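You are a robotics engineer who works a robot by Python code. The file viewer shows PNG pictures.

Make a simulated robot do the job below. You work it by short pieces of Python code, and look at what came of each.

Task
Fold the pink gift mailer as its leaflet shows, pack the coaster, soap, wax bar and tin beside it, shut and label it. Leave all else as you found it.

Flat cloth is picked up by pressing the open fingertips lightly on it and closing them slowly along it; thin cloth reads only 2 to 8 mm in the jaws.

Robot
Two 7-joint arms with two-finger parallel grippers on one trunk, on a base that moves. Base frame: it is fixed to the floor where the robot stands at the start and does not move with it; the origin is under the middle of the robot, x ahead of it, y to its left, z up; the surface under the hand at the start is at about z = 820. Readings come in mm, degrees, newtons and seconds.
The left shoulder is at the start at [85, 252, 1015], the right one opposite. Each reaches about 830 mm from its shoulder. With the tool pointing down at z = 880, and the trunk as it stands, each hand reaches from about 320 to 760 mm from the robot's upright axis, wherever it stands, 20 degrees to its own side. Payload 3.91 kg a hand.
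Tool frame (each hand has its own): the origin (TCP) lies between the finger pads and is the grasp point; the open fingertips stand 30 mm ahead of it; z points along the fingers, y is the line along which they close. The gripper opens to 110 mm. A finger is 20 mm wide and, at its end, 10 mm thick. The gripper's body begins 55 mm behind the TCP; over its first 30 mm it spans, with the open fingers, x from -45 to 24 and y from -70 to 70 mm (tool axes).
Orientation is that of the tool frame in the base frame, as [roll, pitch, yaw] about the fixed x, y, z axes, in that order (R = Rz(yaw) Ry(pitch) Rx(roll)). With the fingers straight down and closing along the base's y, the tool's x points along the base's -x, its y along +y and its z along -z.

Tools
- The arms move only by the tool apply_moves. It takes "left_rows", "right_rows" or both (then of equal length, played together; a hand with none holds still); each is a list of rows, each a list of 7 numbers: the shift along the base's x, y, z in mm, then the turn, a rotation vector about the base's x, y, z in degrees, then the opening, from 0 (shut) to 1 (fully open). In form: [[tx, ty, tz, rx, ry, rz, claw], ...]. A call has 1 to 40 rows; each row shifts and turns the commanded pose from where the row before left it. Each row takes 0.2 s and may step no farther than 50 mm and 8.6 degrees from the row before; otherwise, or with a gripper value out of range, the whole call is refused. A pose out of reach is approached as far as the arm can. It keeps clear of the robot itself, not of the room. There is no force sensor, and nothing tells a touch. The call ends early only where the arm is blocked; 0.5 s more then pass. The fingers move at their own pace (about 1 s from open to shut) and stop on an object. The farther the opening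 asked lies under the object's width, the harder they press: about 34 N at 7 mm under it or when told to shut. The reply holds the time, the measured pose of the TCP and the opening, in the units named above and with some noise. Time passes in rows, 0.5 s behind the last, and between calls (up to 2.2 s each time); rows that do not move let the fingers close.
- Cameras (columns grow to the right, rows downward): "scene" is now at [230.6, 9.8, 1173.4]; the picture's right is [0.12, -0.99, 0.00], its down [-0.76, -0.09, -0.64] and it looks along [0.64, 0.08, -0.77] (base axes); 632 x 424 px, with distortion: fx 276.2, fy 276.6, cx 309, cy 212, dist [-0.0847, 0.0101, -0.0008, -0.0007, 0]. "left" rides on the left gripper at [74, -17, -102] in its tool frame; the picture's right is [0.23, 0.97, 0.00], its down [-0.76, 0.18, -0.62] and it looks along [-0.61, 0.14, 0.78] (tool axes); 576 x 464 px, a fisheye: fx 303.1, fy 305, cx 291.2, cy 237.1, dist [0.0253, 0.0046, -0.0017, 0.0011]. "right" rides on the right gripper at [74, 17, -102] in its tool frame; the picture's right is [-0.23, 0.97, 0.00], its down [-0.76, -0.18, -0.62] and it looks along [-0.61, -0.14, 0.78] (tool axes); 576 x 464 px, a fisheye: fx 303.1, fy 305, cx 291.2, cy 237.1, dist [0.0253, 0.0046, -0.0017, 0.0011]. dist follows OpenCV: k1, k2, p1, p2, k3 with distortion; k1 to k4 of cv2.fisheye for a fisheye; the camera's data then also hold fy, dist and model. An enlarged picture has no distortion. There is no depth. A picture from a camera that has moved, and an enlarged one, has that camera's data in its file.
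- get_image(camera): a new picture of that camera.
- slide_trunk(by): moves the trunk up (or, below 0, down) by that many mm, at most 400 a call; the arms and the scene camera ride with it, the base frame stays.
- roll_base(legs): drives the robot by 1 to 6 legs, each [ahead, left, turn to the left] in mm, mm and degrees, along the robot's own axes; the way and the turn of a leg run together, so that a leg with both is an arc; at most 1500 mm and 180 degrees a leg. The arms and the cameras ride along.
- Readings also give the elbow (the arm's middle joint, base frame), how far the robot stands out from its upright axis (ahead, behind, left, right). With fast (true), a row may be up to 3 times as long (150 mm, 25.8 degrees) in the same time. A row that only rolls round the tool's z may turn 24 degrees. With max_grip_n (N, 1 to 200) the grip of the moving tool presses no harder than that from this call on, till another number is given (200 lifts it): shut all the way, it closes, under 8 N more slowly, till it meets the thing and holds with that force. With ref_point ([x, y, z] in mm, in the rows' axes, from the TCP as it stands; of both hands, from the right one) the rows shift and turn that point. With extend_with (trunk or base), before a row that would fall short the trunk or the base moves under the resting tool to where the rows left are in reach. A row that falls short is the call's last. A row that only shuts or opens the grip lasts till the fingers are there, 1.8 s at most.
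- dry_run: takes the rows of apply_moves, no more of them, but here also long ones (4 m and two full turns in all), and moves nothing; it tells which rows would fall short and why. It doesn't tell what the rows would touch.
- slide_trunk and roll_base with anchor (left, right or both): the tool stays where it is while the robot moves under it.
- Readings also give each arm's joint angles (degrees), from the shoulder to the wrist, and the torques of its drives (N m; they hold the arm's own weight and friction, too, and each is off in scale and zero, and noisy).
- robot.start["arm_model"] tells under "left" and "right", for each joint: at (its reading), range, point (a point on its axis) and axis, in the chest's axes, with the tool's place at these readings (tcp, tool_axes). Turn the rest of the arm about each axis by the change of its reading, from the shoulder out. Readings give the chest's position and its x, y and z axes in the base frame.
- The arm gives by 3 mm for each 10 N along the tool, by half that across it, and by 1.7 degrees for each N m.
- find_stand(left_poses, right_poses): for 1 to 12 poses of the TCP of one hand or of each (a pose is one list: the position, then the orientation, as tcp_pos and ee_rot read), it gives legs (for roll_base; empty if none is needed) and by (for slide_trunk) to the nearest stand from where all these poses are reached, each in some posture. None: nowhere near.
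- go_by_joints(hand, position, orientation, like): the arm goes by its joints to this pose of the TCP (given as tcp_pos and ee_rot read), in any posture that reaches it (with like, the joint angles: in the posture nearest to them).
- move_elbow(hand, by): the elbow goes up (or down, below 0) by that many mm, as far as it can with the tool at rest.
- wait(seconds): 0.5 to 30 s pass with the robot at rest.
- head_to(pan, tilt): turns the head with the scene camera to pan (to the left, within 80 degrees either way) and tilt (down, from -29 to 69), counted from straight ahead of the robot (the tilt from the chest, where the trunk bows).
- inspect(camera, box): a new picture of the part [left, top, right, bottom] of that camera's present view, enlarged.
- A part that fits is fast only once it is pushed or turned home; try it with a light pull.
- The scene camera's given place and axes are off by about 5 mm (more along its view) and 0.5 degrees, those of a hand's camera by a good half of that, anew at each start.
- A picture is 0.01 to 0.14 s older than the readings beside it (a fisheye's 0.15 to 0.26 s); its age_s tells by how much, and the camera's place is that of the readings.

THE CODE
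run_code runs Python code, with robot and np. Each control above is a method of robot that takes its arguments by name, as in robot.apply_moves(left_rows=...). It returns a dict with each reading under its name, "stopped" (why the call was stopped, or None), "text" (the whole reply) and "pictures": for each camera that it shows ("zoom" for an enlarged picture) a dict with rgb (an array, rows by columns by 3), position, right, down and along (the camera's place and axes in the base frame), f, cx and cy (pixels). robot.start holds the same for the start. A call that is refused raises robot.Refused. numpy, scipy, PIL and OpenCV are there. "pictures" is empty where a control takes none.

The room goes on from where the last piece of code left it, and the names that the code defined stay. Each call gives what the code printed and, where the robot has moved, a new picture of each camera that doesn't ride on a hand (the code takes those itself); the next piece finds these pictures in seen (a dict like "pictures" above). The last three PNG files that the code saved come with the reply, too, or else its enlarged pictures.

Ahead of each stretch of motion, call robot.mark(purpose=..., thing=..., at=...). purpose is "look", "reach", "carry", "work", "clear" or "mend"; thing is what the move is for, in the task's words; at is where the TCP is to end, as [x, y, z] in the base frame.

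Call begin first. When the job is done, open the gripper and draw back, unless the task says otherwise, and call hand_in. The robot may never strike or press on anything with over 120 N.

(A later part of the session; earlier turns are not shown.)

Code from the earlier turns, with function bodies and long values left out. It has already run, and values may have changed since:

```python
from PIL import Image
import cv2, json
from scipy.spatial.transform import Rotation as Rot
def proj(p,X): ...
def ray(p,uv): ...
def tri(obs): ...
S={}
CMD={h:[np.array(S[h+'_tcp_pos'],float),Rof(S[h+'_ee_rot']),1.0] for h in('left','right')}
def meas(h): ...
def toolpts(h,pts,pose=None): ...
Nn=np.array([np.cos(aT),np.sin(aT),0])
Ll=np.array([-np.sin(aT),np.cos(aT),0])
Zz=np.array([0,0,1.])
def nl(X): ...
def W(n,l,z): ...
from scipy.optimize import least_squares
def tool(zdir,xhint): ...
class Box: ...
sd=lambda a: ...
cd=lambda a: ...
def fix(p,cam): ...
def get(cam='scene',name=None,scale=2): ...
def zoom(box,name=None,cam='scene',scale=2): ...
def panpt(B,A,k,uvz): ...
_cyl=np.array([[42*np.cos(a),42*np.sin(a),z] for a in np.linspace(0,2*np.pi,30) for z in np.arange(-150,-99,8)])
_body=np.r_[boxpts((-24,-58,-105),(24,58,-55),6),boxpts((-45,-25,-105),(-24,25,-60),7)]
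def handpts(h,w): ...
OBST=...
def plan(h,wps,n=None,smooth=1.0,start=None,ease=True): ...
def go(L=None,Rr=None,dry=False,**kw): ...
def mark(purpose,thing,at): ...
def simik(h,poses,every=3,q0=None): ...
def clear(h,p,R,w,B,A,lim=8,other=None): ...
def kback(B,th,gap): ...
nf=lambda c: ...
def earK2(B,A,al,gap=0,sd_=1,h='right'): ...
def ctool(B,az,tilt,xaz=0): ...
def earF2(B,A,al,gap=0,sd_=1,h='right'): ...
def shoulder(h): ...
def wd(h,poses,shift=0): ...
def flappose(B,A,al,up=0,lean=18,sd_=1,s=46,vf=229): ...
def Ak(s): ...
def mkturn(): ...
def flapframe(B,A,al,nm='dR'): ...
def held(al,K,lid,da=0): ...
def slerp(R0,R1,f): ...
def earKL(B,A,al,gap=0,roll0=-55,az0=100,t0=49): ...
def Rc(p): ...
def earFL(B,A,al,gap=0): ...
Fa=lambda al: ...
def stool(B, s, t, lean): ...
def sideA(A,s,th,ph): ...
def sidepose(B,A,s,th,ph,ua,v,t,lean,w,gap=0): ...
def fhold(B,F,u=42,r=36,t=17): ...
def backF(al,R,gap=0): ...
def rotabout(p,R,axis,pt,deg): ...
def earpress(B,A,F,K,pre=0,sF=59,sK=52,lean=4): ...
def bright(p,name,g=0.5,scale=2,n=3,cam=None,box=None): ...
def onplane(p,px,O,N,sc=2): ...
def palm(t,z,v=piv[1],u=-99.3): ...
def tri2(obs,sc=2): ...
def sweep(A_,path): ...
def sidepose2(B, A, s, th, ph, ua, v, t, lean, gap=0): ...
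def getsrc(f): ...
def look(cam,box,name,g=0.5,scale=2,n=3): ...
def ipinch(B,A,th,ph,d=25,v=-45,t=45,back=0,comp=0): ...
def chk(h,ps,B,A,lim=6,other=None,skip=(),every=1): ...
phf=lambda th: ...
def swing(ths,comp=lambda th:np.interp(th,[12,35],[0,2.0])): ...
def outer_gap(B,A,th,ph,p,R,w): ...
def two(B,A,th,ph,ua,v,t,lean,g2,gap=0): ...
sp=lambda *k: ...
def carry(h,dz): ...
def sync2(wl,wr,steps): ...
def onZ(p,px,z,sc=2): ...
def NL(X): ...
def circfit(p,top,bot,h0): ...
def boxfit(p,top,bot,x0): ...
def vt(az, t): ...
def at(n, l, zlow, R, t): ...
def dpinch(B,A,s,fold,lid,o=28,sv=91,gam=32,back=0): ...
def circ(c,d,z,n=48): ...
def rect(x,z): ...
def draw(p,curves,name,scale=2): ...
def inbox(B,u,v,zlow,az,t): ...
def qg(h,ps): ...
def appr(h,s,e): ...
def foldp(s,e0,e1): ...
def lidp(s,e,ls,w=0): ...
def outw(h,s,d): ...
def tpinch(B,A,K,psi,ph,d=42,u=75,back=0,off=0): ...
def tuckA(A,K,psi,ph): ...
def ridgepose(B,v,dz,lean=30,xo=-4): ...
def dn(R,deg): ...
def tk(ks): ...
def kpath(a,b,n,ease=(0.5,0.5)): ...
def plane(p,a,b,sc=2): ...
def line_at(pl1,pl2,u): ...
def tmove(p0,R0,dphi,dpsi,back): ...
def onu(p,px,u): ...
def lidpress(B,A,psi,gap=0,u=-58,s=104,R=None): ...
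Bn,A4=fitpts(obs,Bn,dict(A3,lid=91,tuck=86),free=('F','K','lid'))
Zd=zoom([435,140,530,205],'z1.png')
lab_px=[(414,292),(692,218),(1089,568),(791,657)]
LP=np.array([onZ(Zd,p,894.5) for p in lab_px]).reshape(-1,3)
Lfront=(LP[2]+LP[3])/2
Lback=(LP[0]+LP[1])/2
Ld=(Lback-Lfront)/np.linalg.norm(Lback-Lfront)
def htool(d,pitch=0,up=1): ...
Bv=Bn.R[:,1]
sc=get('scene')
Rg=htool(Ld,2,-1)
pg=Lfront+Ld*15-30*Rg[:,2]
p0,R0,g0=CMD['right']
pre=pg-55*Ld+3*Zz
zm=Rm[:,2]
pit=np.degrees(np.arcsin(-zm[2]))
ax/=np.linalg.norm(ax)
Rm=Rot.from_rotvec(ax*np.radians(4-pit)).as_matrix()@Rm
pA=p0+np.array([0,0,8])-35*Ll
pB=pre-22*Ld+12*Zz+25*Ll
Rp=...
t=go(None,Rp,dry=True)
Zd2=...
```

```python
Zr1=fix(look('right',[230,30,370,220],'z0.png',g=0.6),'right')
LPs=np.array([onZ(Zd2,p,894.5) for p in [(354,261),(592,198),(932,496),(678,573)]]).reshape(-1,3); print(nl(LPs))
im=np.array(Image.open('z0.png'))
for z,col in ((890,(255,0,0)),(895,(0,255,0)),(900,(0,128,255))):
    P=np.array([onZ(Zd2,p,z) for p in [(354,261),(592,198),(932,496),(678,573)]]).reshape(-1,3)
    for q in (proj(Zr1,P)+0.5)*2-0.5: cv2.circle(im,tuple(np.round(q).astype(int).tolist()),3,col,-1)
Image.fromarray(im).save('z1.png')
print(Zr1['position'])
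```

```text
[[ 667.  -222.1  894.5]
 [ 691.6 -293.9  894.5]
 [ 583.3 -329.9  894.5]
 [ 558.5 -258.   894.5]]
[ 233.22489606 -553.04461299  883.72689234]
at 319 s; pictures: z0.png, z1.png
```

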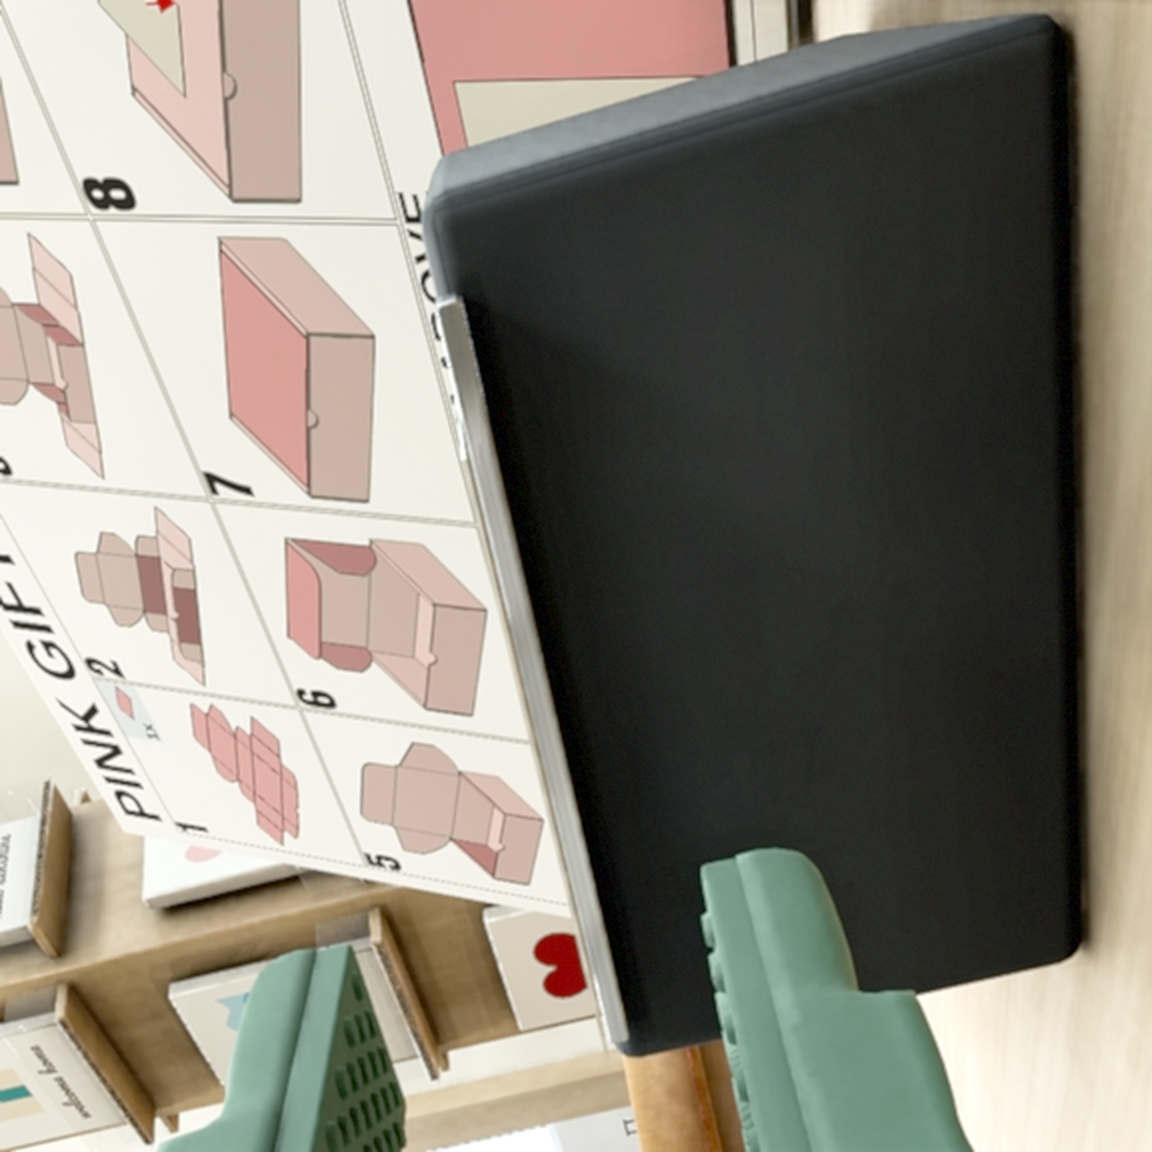

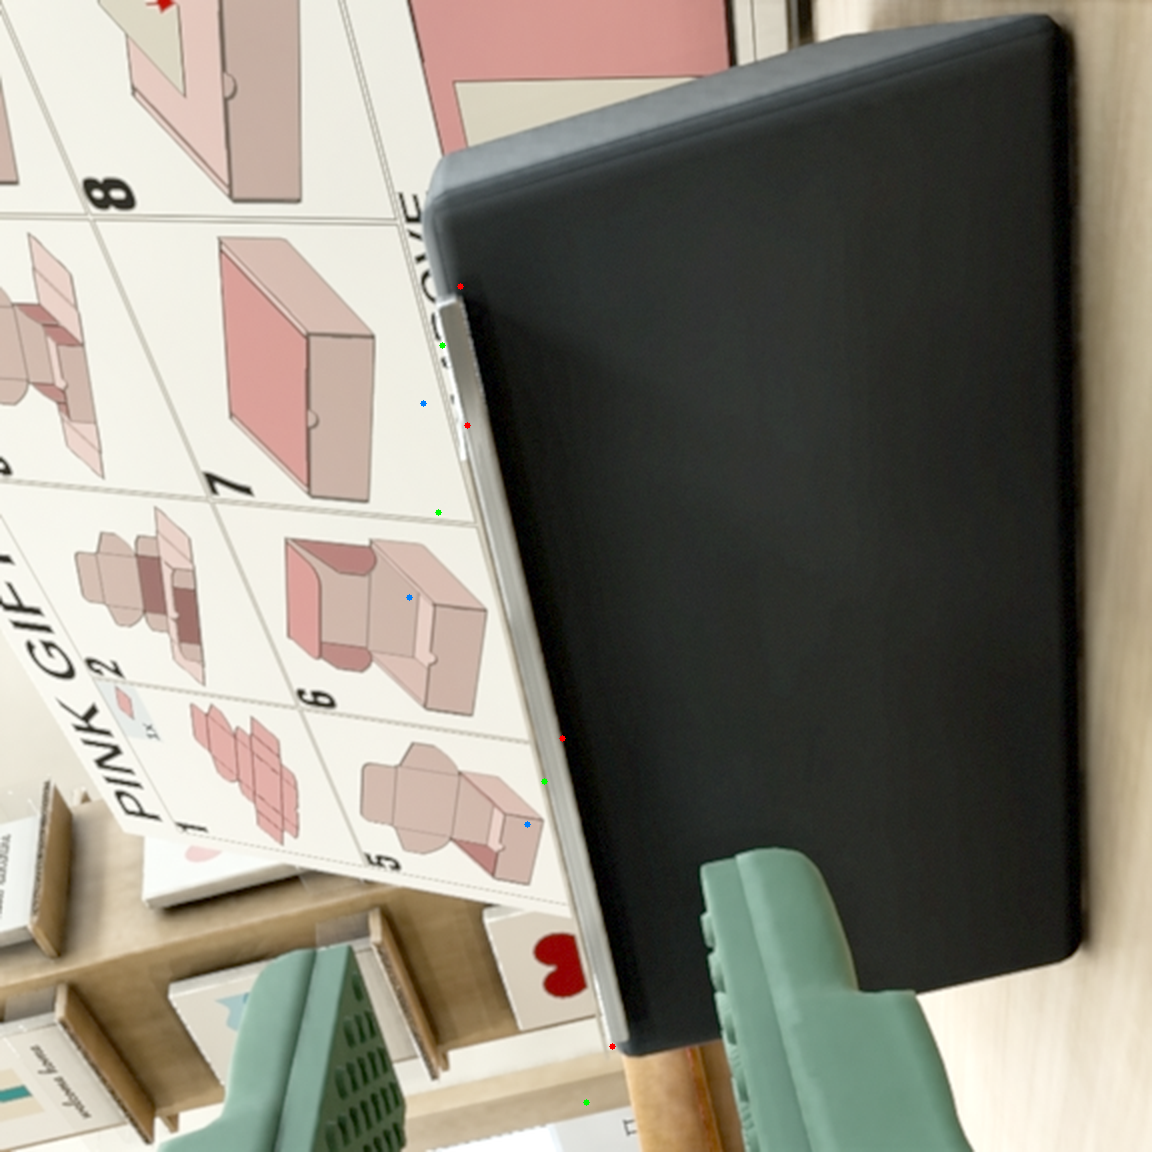

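```python
w=S['right_gripper_width']; print(w)
for pt in ([10,w/2,30],[10,-w/2,30],[-10,-w/2,30]):
    print(pt,((proj(Zr1,toolpts('right',[pt]))+0.5)*2-0.5).round(0))
cs=[]
for a,b in (((932,496),(463,458)),((678,573),(606,1048))):
    X,e=tri([(Zd2,(np.array(a)+0.5)/2-0.5),(Zr1,(np.array(b)+0.5)/2-0.5)]); 
    d=ray(Zr1,(np.array(b)+0.5)/2-0.5)[0]; o=Zr1['position']; Xh=o+d*((X-o)@d); cs.append(Xh); print(NL(X).round(1),NL(Xh).round(1),e)
print(np.linalg.norm(cs[0]-cs[1]))
# peel bar ends and dispenser feet
for a,b in (((889,416),(447,300)),((558,516),(614,1040)),((368,690),(1080,950))):
    X,e=tri([(Zd2,(np.array(a)+0.5)/2-0.5),(Zr1,(np.array(b)+0.5)/2-0.5)]); print(NL(X).round(1),e,'along',(X-(cs[0]+cs[1])/2)@Ld)
p,R=meas('right'); print('front centre in tool',(R.T@((cs[0]+cs[1])/2-p)).round(1), (R.T@(cs[0]-p)).round(1),(R.T@(cs[1]-p)).round(1))
# fingertips in the scene zoom
print(((proj(Zd2,toolpts('right',[[10,w/2,30],[-10,w/2,30],[-10,-w/2,30],[10,-w/2-10,30]]))+0.5)*2-0.5).round(0))
```

```text
32.7
[10, 16.35, 30] [[655. 866.]]
[10, -16.35, 30] [[319. 940.]]
[-10, -16.35, 30] [[ 379. 1109.]]
[ 585.8 -332.8  891.4] [ 585.7 -332.6  891.2] [array([-0.7,  0.7]), array([-1.6, -0.7])]
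[ 562.4 -262.1  890.6] [ 562.5 -262.3  890.8] [array([ 0.4, -0.4]), array([1. , 0.5])]
74.0990234262494
[ 613.4 -335.9  890.6] [array([-1.7,  1.4]), array([-3.7, -1.7])] along 25.391331621562767
[ 581.1 -241.6  890.2] [array([ 0.2, -0.2]), array([0.5, 0.2])] along 23.970911529990413
[ 586.7 -232.1  818. ] [array([-0.2,  0.6]), array([-0.8, -0.4])] along 32.228425895584714
front centre in tool [ 1.7  4.5 73.7] [38.8  4.3 74. ] [-35.3   4.8  73.5]
[[ 951.  689.]
 [ 882.  709.]
 [ 969.  611.]
 [1069.  559.]]
at 319 s; pictures: none, as the robot has not moved
```

```python
Rg=htool(Ld,1,-1)
p,R=meas('right'); off=CMD['right'][0]-p
pg=p+Ld*56+R[:,0]*1.0; pg[2]=895.6
print(pg,off)
Rp=qg('right',plan('right',[(pg-22*Ld,Rg,0.2,20),(pg,Rg,0.14,10)]))
Rp=Rp+[(pg,Rg,0.14)]
print([round(g*110,1) for _,_,g in Rp])
r=go(None,Rp)
Zr1=fix(look('right',[230,60,370,250],'z0.png',g=0.6),'right'); Zd2=zoom([460,150,545,210],'z1.png')
```

```text
[ 396.62777501 -494.26664146  895.6       ] [1.72501442 2.47186519 0.3469849 ]
[33.0, 26.5, 21.6, 15.4, 15.4, 15.4, 15.4]
left tcp [567.5  69.  954.4] rot [-172.1, 21.5, 68.5] w 0.0 err [ 0.1 -1.8 -2.8] 0.2 q [99.3, 26.3, -88.7, 80.3, 101.7, -73.2, -39.3]
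right tcp [ 394.5 -494.8  894.2] rot [-91.0, -0.2, -94.7] w 15.5 err [-2.1 -0.5 -1.4] 0.2 q [32.0, 44.5, -8.1, 62.4, -27.7, 33.7, -19.9]
at 320 s; pictures: scene, z0.png, z1.png
```

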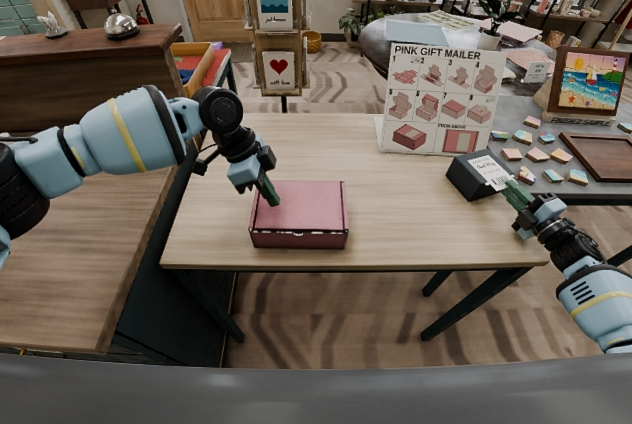

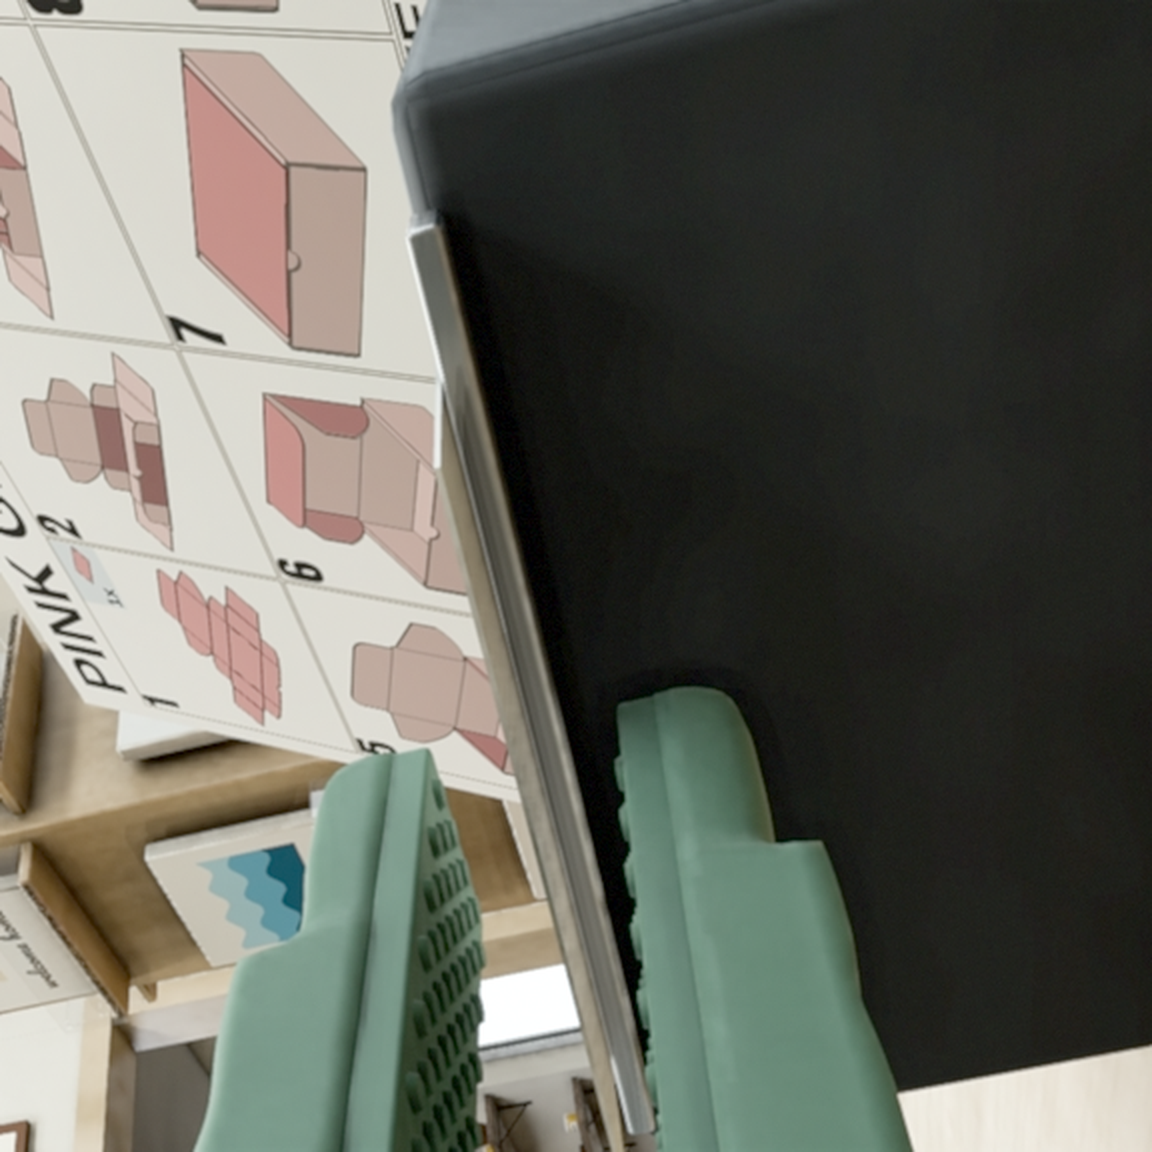

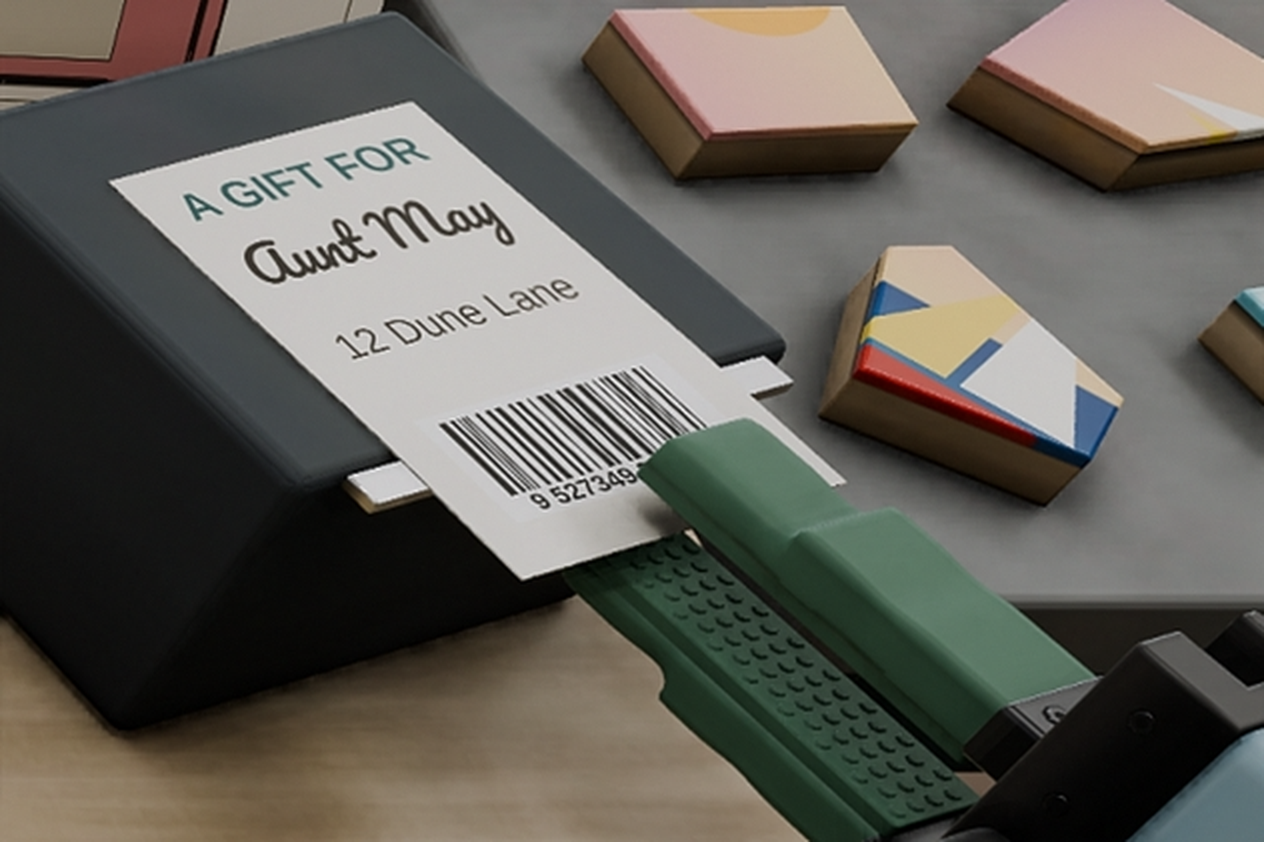

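```python
pg2=pg+Ld*6.5+1.4*Zz
r=go(None,[(pg+Ld*4+1*Zz,Rg,0.14),(pg2,Rg,0.14),(pg2,Rg,0.07),(pg2,Rg,0.0),(pg2,Rg,0.0)])
Zr1=fix(look('right',[230,60,370,250],'z0.png',g=0.6),'right'); Zd3=zoom([460,150,545,210],'z1.png')
```

```text
left tcp [567.6  69.1 954.3] rot [-172.0, 21.6, 68.5] w 0.0 err [ 0.2 -1.7 -2.9] 0.1 q [99.2, 26.3, -88.7, 80.3, 101.7, -73.2, -39.3]
right tcp [ 401.3 -495.1  896.4] rot [-91.0, -0.1, -94.8] w 0.3 err [-1.8 -0.3 -0.6] 0.2 q [33.4, 44.3, -9.0, 61.6, -28.1, 33.5, -19.5]
at 322 s; pictures: scene, z0.png, z1.png
```

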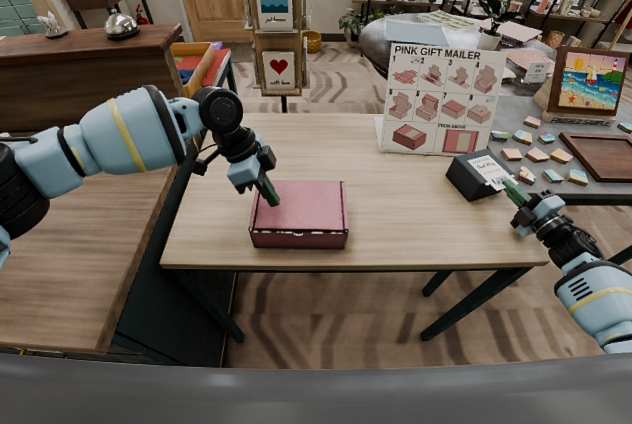

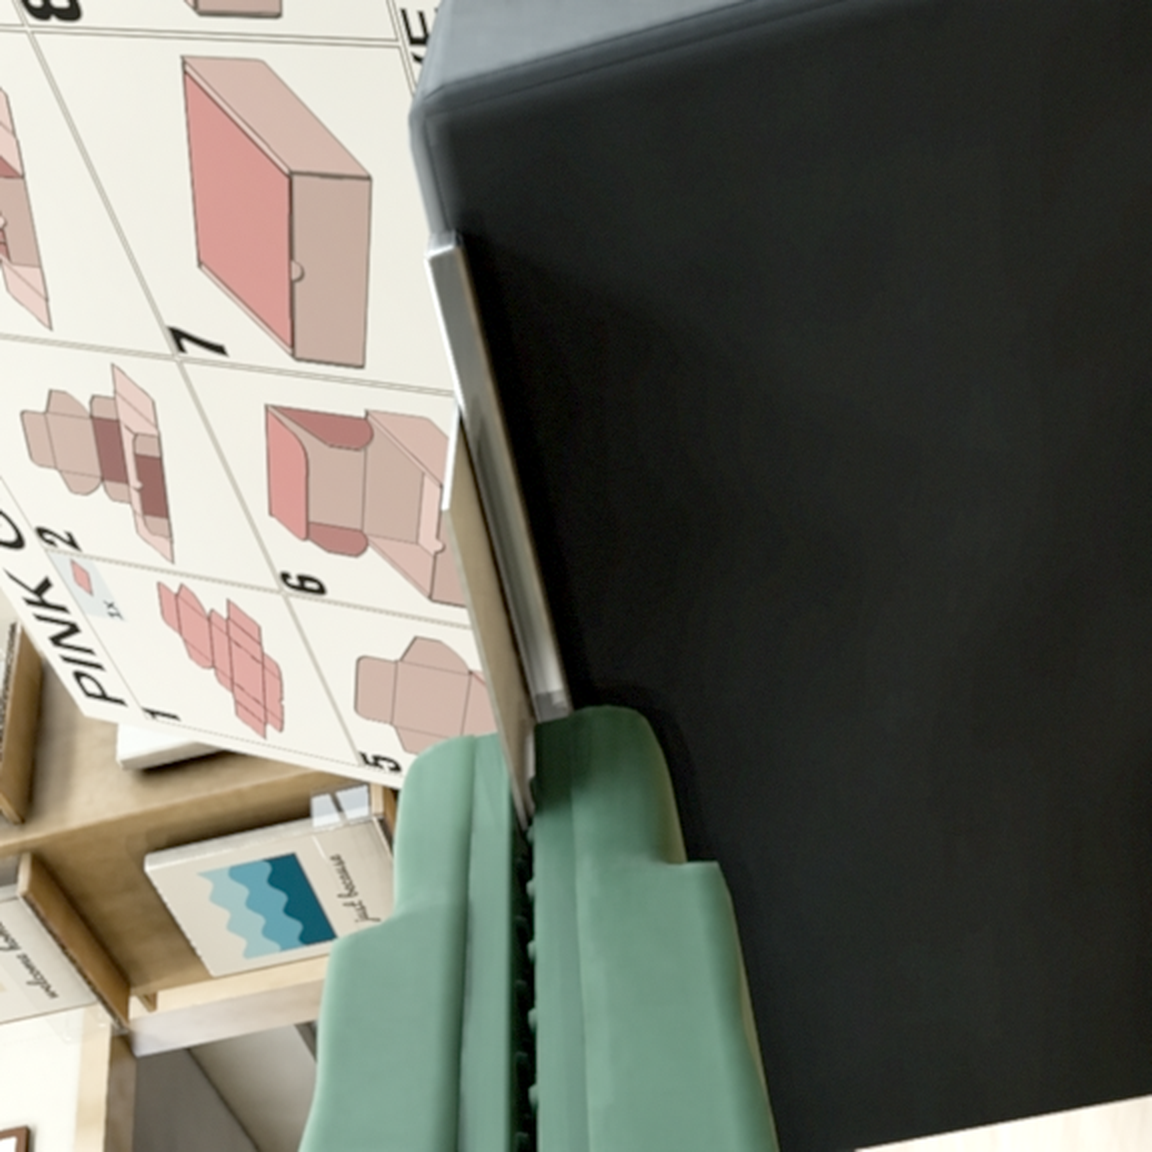

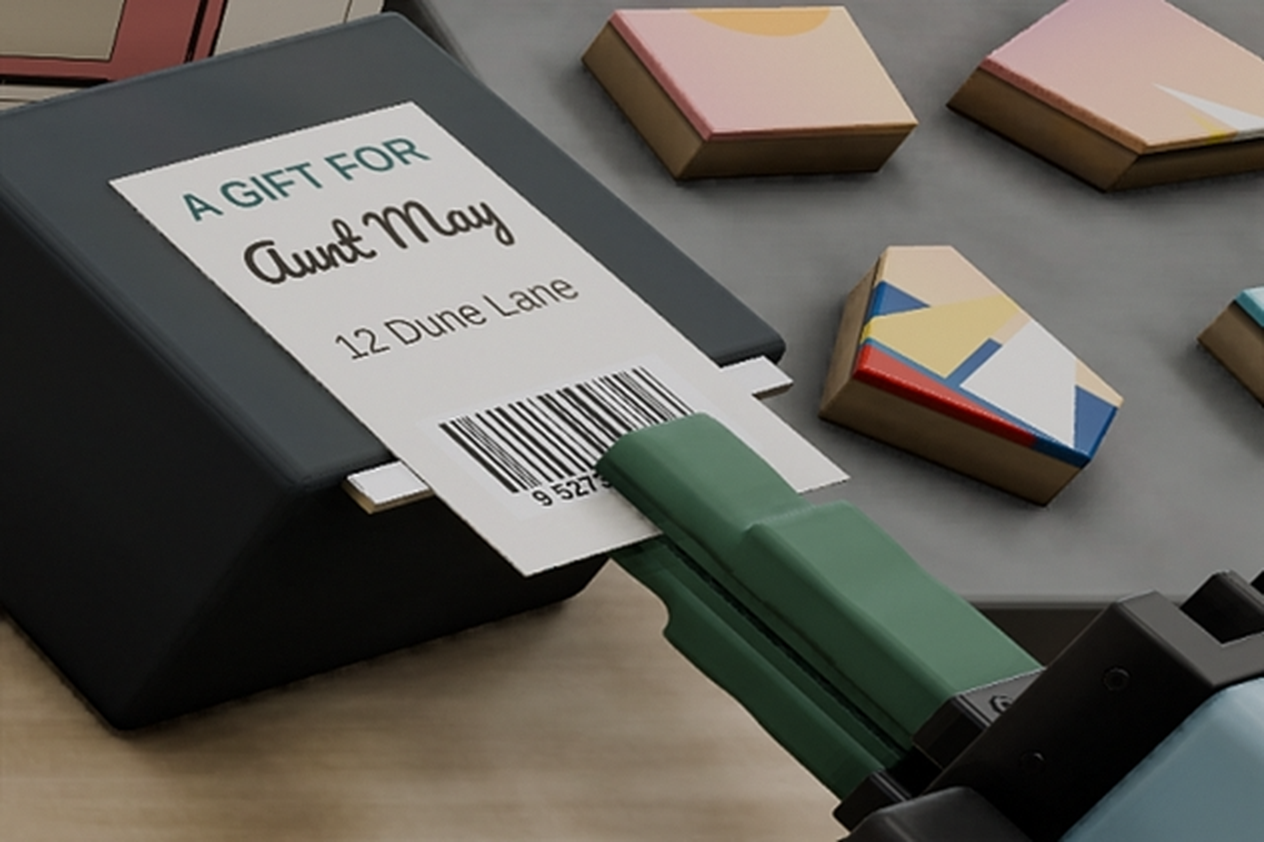

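```python
mark('carry','label',Bn.p((19.5,-73,90)))
Rp=plan('right',[(pg2-10*Ld+2*Zz,Rg,0,5),(pg2-45*Ld+14*Zz,Rg,0,10)])
r=go(None,Rp)
Zr1=get('right','z0.png'); Zd3=zoom([440,140,560,220],'z1.png')
```

```text
left tcp [567.6  69.1 954.4] rot [-172.0, 21.6, 68.5] w 0.0 err [ 0.2 -1.7 -2.8] 0.1 q [99.2, 26.3, -88.7, 80.3, 101.7, -73.2, -39.3]
right tcp [ 356.6 -492.7  909.5] rot [-91.1, -0.2, -94.8] w 0.2 err [-1.7 -1.6 -1.5] 0.3 q [22.5, 48.7, -2.9, 71.2, -25.1, 31.8, -18.4]
at 324 s; pictures: scene, z0.png, z1.png
```

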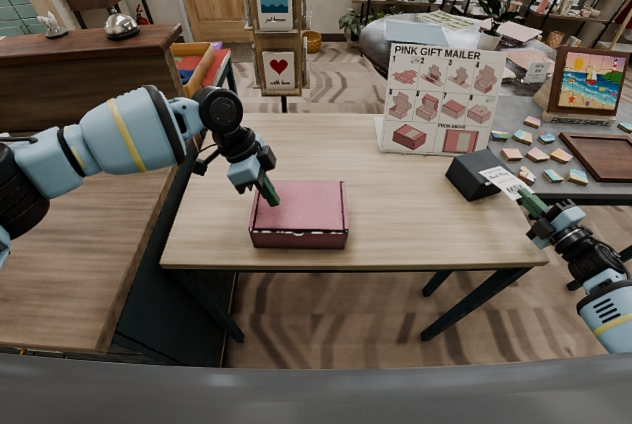

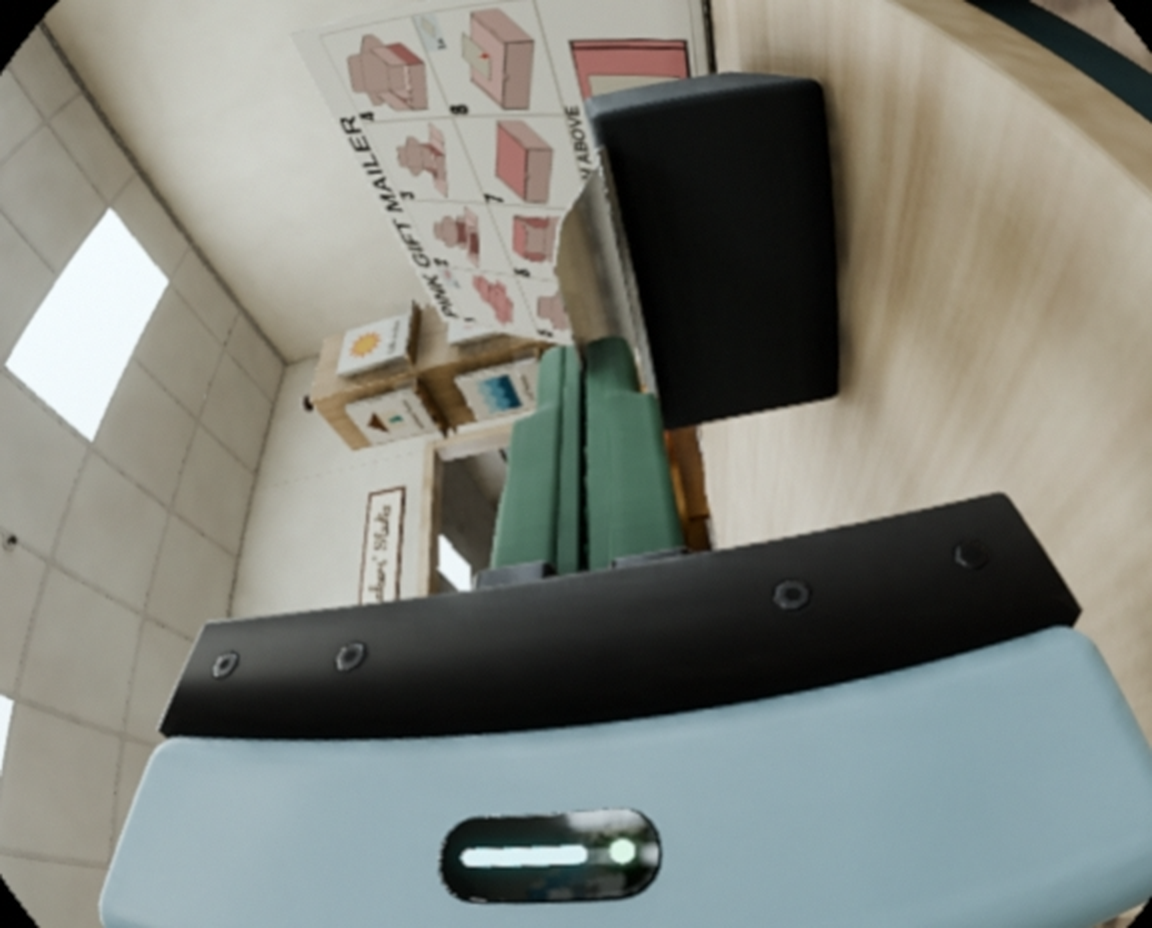

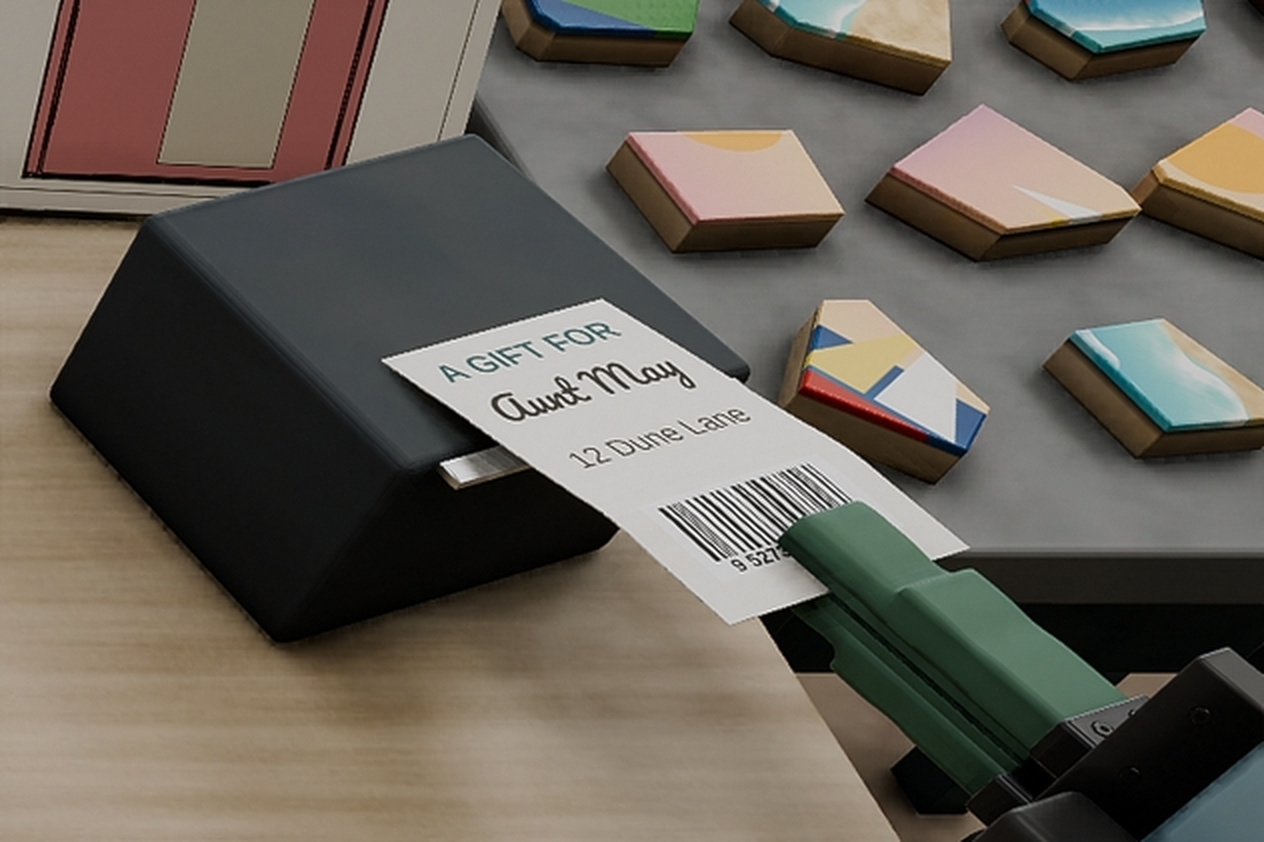

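```python
pc=CMD['right'][0]
Rl0=htool(Bn.R[:,1],0,-1)
pm=W(475,-130,985)
Rp=plan('right',[(pc-12*Ld+45*Zz,Rg,0,22),(pm,slerp(Rg,Rl0,0.45),0,35)],smooth=1.5)
t=go(None,Rp,dry=True)
if 'every row' in t:
    r=go(None,Rp)
    Zr1=get('right','z0.png'); Zd3=zoom([400,130,540,230],'z1.png')
```

```text
11 rows: every row is in reach
left tcp [567.5  69.1 954.5] rot [-172.0, 21.6, 68.5] w 0.0 err [ 0.1 -1.7 -2.7] 0.1 q [99.3, 26.3, -88.7, 80.3, 101.7, -73.2, -39.3]
right tcp [ 387.  -303.2  984.2] rot [-90.5, 0.1, -103.6] w 0.2 err [-0.5  0.7 -0.8] 0.2 q [9.6, 47.8, -8.9, 119.4, -27.4, -18.6, -18.8]
at 326 s; pictures: scene, z0.png, z1.png
```

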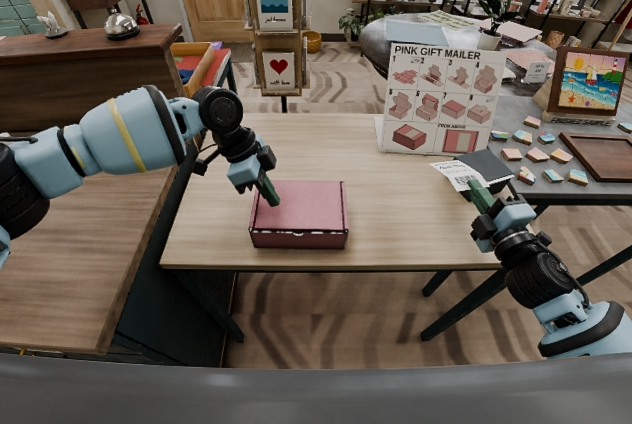

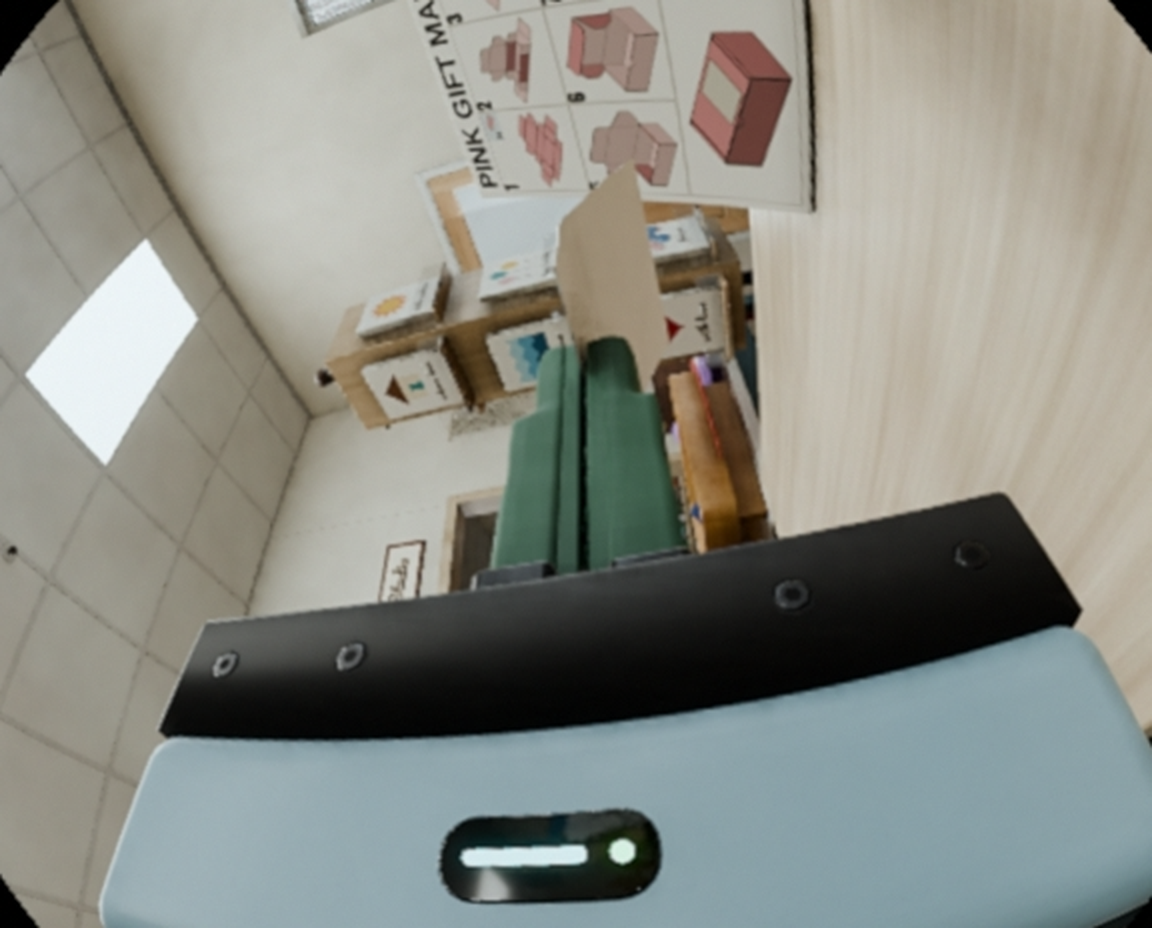

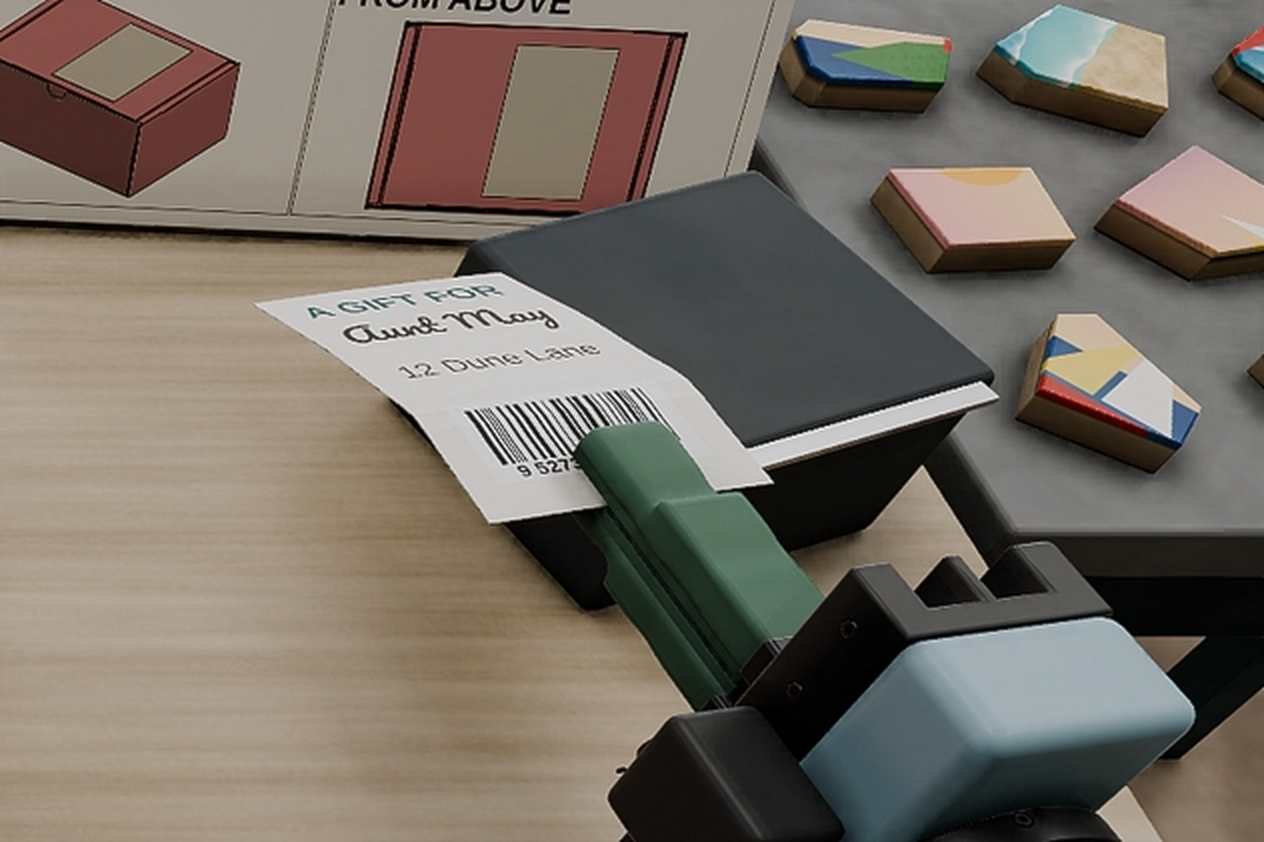

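```python
LW,LLn=76.2,114.3
def labpts(x0,z0,yaw,a1,a2,y0=0):
    # tool frame; x right, y down, z forward. rows: station 0..3, columns: left, right
    out=[]; c=np.array([0,y0,0.]); ang=0
    for i in range(4):
        out.append([c+[-LW/2,0,0],c+[LW/2,0,0]])
        ang+= (0,a1,a2,0)[i]; c=c+LLn/3*np.array([0,sd(ang),cd(ang)])
    P=np.array(out); Ry=Rot.from_euler('y',yaw,degrees=True).as_matrix()
    return P@Ry.T+[x0,0,z0]
p,R=meas('right')
ob=[(Zd3,(0,0),(491,523)),(Zd3,(0,1),(773,484)),(Zd3,(1,0),(413,416)),(Zd3,(1,1),(688,379)),(Zd3,(3,0),(255,304)),(Zd3,(3,1),(503,272)),(Zr1,(3,1),(632,162)),(Zr1,(1,1),(563,222)),(Zr1,(0,1),(556,268))]
def f_(x):
    P=labpts(*x[:5]); o=[]
    for pic,ij,px in ob:
        X=p+R@P[ij]; org=pic['position']+(x[5:8] if pic is Zd3 else R@np.array([0,-3.8,0])); d=ray(pic,(np.array(px)+0.5)/2-0.5)[0]; c=X-org; o+=list(c-d*(c@d))
    return np.r_[o,0.15*x[5:8]]
o=least_squares(f_,[0,16,0,15,5,0,0,0]); print(o.x.round(1),np.linalg.norm(f_(o.x)[:27].reshape(-1,3),axis=1).round(1)); LABX=o.x[:5]
print(labpts(*LABX).round(1))
for v in (-64,-57.5,-19,19,57,69): print(v,Bn.inv(panpt(Bn,A4,'lid',(19.5,148.5+(70-v),-1.9))).round(1))
```

```text
[-2.5 13.8 -1.1  5.1 27.2  4.  -0.2  1.9] [0.3 0.2 0.1 0.6 0.1 0.1 0.2 0.4 0.3]
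[[[-40.6   0.   13. ]
  [ 35.5   0.   14.5]]

 [[-41.4   0.   51.1]
  [ 34.8   0.   52.6]]

 [[-42.1   3.4  89.1]
  [ 34.    3.4  90.6]]

 [[-42.8  23.7 121.3]
  [ 33.4  23.7 122.8]]]
-64 [ 19.5 -63.5  74.3]
-57.5 [ 19.5 -57.   74.5]
-19 [ 19.5 -18.5  76.1]
19 [19.5 19.5 77.6]
57 [19.5 57.4 79.1]
69 [19.5 69.4 79.5]
at 326 s; pictures: none, as the robot has not moved
```

```python
LABX=np.array([-2.5,14,-1.1,15,6.])
def labpose(B,pitch,ztip,vfront,u=19.5,dyaw=0):
    # label's gripped panel: front edge centre at (u,vfront); plane height ztip at the fingertips
    R=htool(Rot.from_rotvec(Zz*np.radians(dyaw)).apply(B.R[:,1]),pitch,-1)@Rot.from_euler('y',-LABX[2],degrees=True).as_matrix()
    f=np.array([LABX[0],0,LABX[1]])
    return B.p((u,vfront,ztip+(30-LABX[1])*sd(pitch)))-R@f,R
ph,Rh=labpose(Bn,0,112,-54)
print(Bn.inv(ph+labpts(*LABX).reshape(-1,3)@Rh.T).round(1))
pc=CMD['right'][0]
pw=labpose(Bn,0,135,-60,u=75)[0]
Rp=plan('right',[(pw,Rh,0,40),(ph,Rh,0,22)],smooth=1.5)
chk('right',Rp,Bn,A4,lim=20,other=('left',*meas('left'),0),every=2)
pf,Rf=labpose(Bn,13,88.5,-56.3)
print(clear('right',pf,Rf,0.3,Bn,A4,10))
simik('right',Rp+[(pf,Rf,0)],every=3)
t=go(None,Rp+plan('right',[(pf,Rf,0,10)],start=Rp[-1]),dry=True)
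```

```text
[[-18.6 -54.  112. ]
 [ 57.6 -54.  112. ]
 [-18.6 -15.9 112. ]
 [ 57.6 -15.9 112. ]
 [-18.6  20.9 102.1]
 [ 57.6  20.9 102.1]
 [-18.6  56.5  88.5]
 [ 57.6  56.5  88.5]]
0 tip [340.  -3. 162.] w 0 {}
2 tip [289. -11. 157.] w 0 {}
4 tip [216. -22. 149.] w 0 {}
6 tip [142. -34. 142.] w 0 {}
8 tip [ 77. -41. 132.] w 0 {}
10 tip [ 37. -40. 118.] w 0 {}
12 tip [ 22. -38. 112.] w 0 {}
{'f+:F': 4.4, 'f+:lid': 3.6, 'f+:tuck': 6.4}
0 [ 11.  47. -10. 120. -28. -20. -19.] err 0.0 0.0 elbow [   5. -278.  975.] wrist [ 286. -152.  986.]
3 [ 15.  34. -22. 125. -36. -34. -28.] err 0.0 0.0 elbow [  18. -214.  924.] wrist [273. -49. 976.]
6 [ 17.  15. -35. 121. -54. -44. -31.] err 0.0 0.0 elbow [  26. -106.  880.] wrist [257.  81. 964.]
9 [ 22.   5. -47. 110. -69. -53. -24.] err 0.0 0.0 elbow [ 50. -43. 875.] wrist [252. 180. 947.]
12 [ 27.   4. -53. 103. -71. -59. -18.] err 0.0 0.0 elbow [ 77. -35. 880.] wrist [256. 211. 934.]
13 [ 28.   3. -52. 107. -54. -65. -30.] err 0.0 0.0 elbow [ 82. -30. 881.] wrist [259. 211. 960.]
17 rows: every row is in reach
at 326 s; pictures: scene
```

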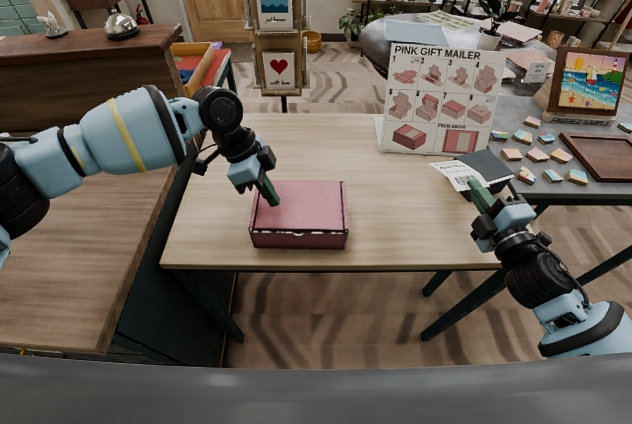

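```python
pl_,Rl_=meas('left'); X=Bn.inv(pl_+np.r_[handpts('left',0)['f+'],handpts('left',0)['f-']]@Rl_.T); print('L finger max u below z140',X[X[:,2]<140][:,0].max())
ph,Rh=labpose(Bn,0,114,-54)
Rp=plan('right',[(pw,Rh,0,40),(ph,Rh,0,18)],smooth=1.5)
r=go(None,Rp)
Zr1=get('right','z0.png'); Z0=zoom([245,150,385,250],'z1.png'); Zl1=get('left','z2.png')
```

```text
L finger max u below z140 -39.89145720824512
left tcp [567.6  69.  954.4] rot [-172.0, 21.6, 68.5] w 0.0 err [ 0.2 -1.8 -2.8] 0.1 q [99.5, 26.3, -88.6, 80.5, 101.7, -73.3, -39.1]
right tcp [488.3  14.4 936.4] rot [-90.1, -0.2, -115.1] w 0.2 err [-1.   0.2  0.4] 0.3 q [18.9, -3.5, -43.6, 104.4, -76.1, -47.5, -23.6]
at 329 s; pictures: scene, z0.png, z1.png, z2.png
```

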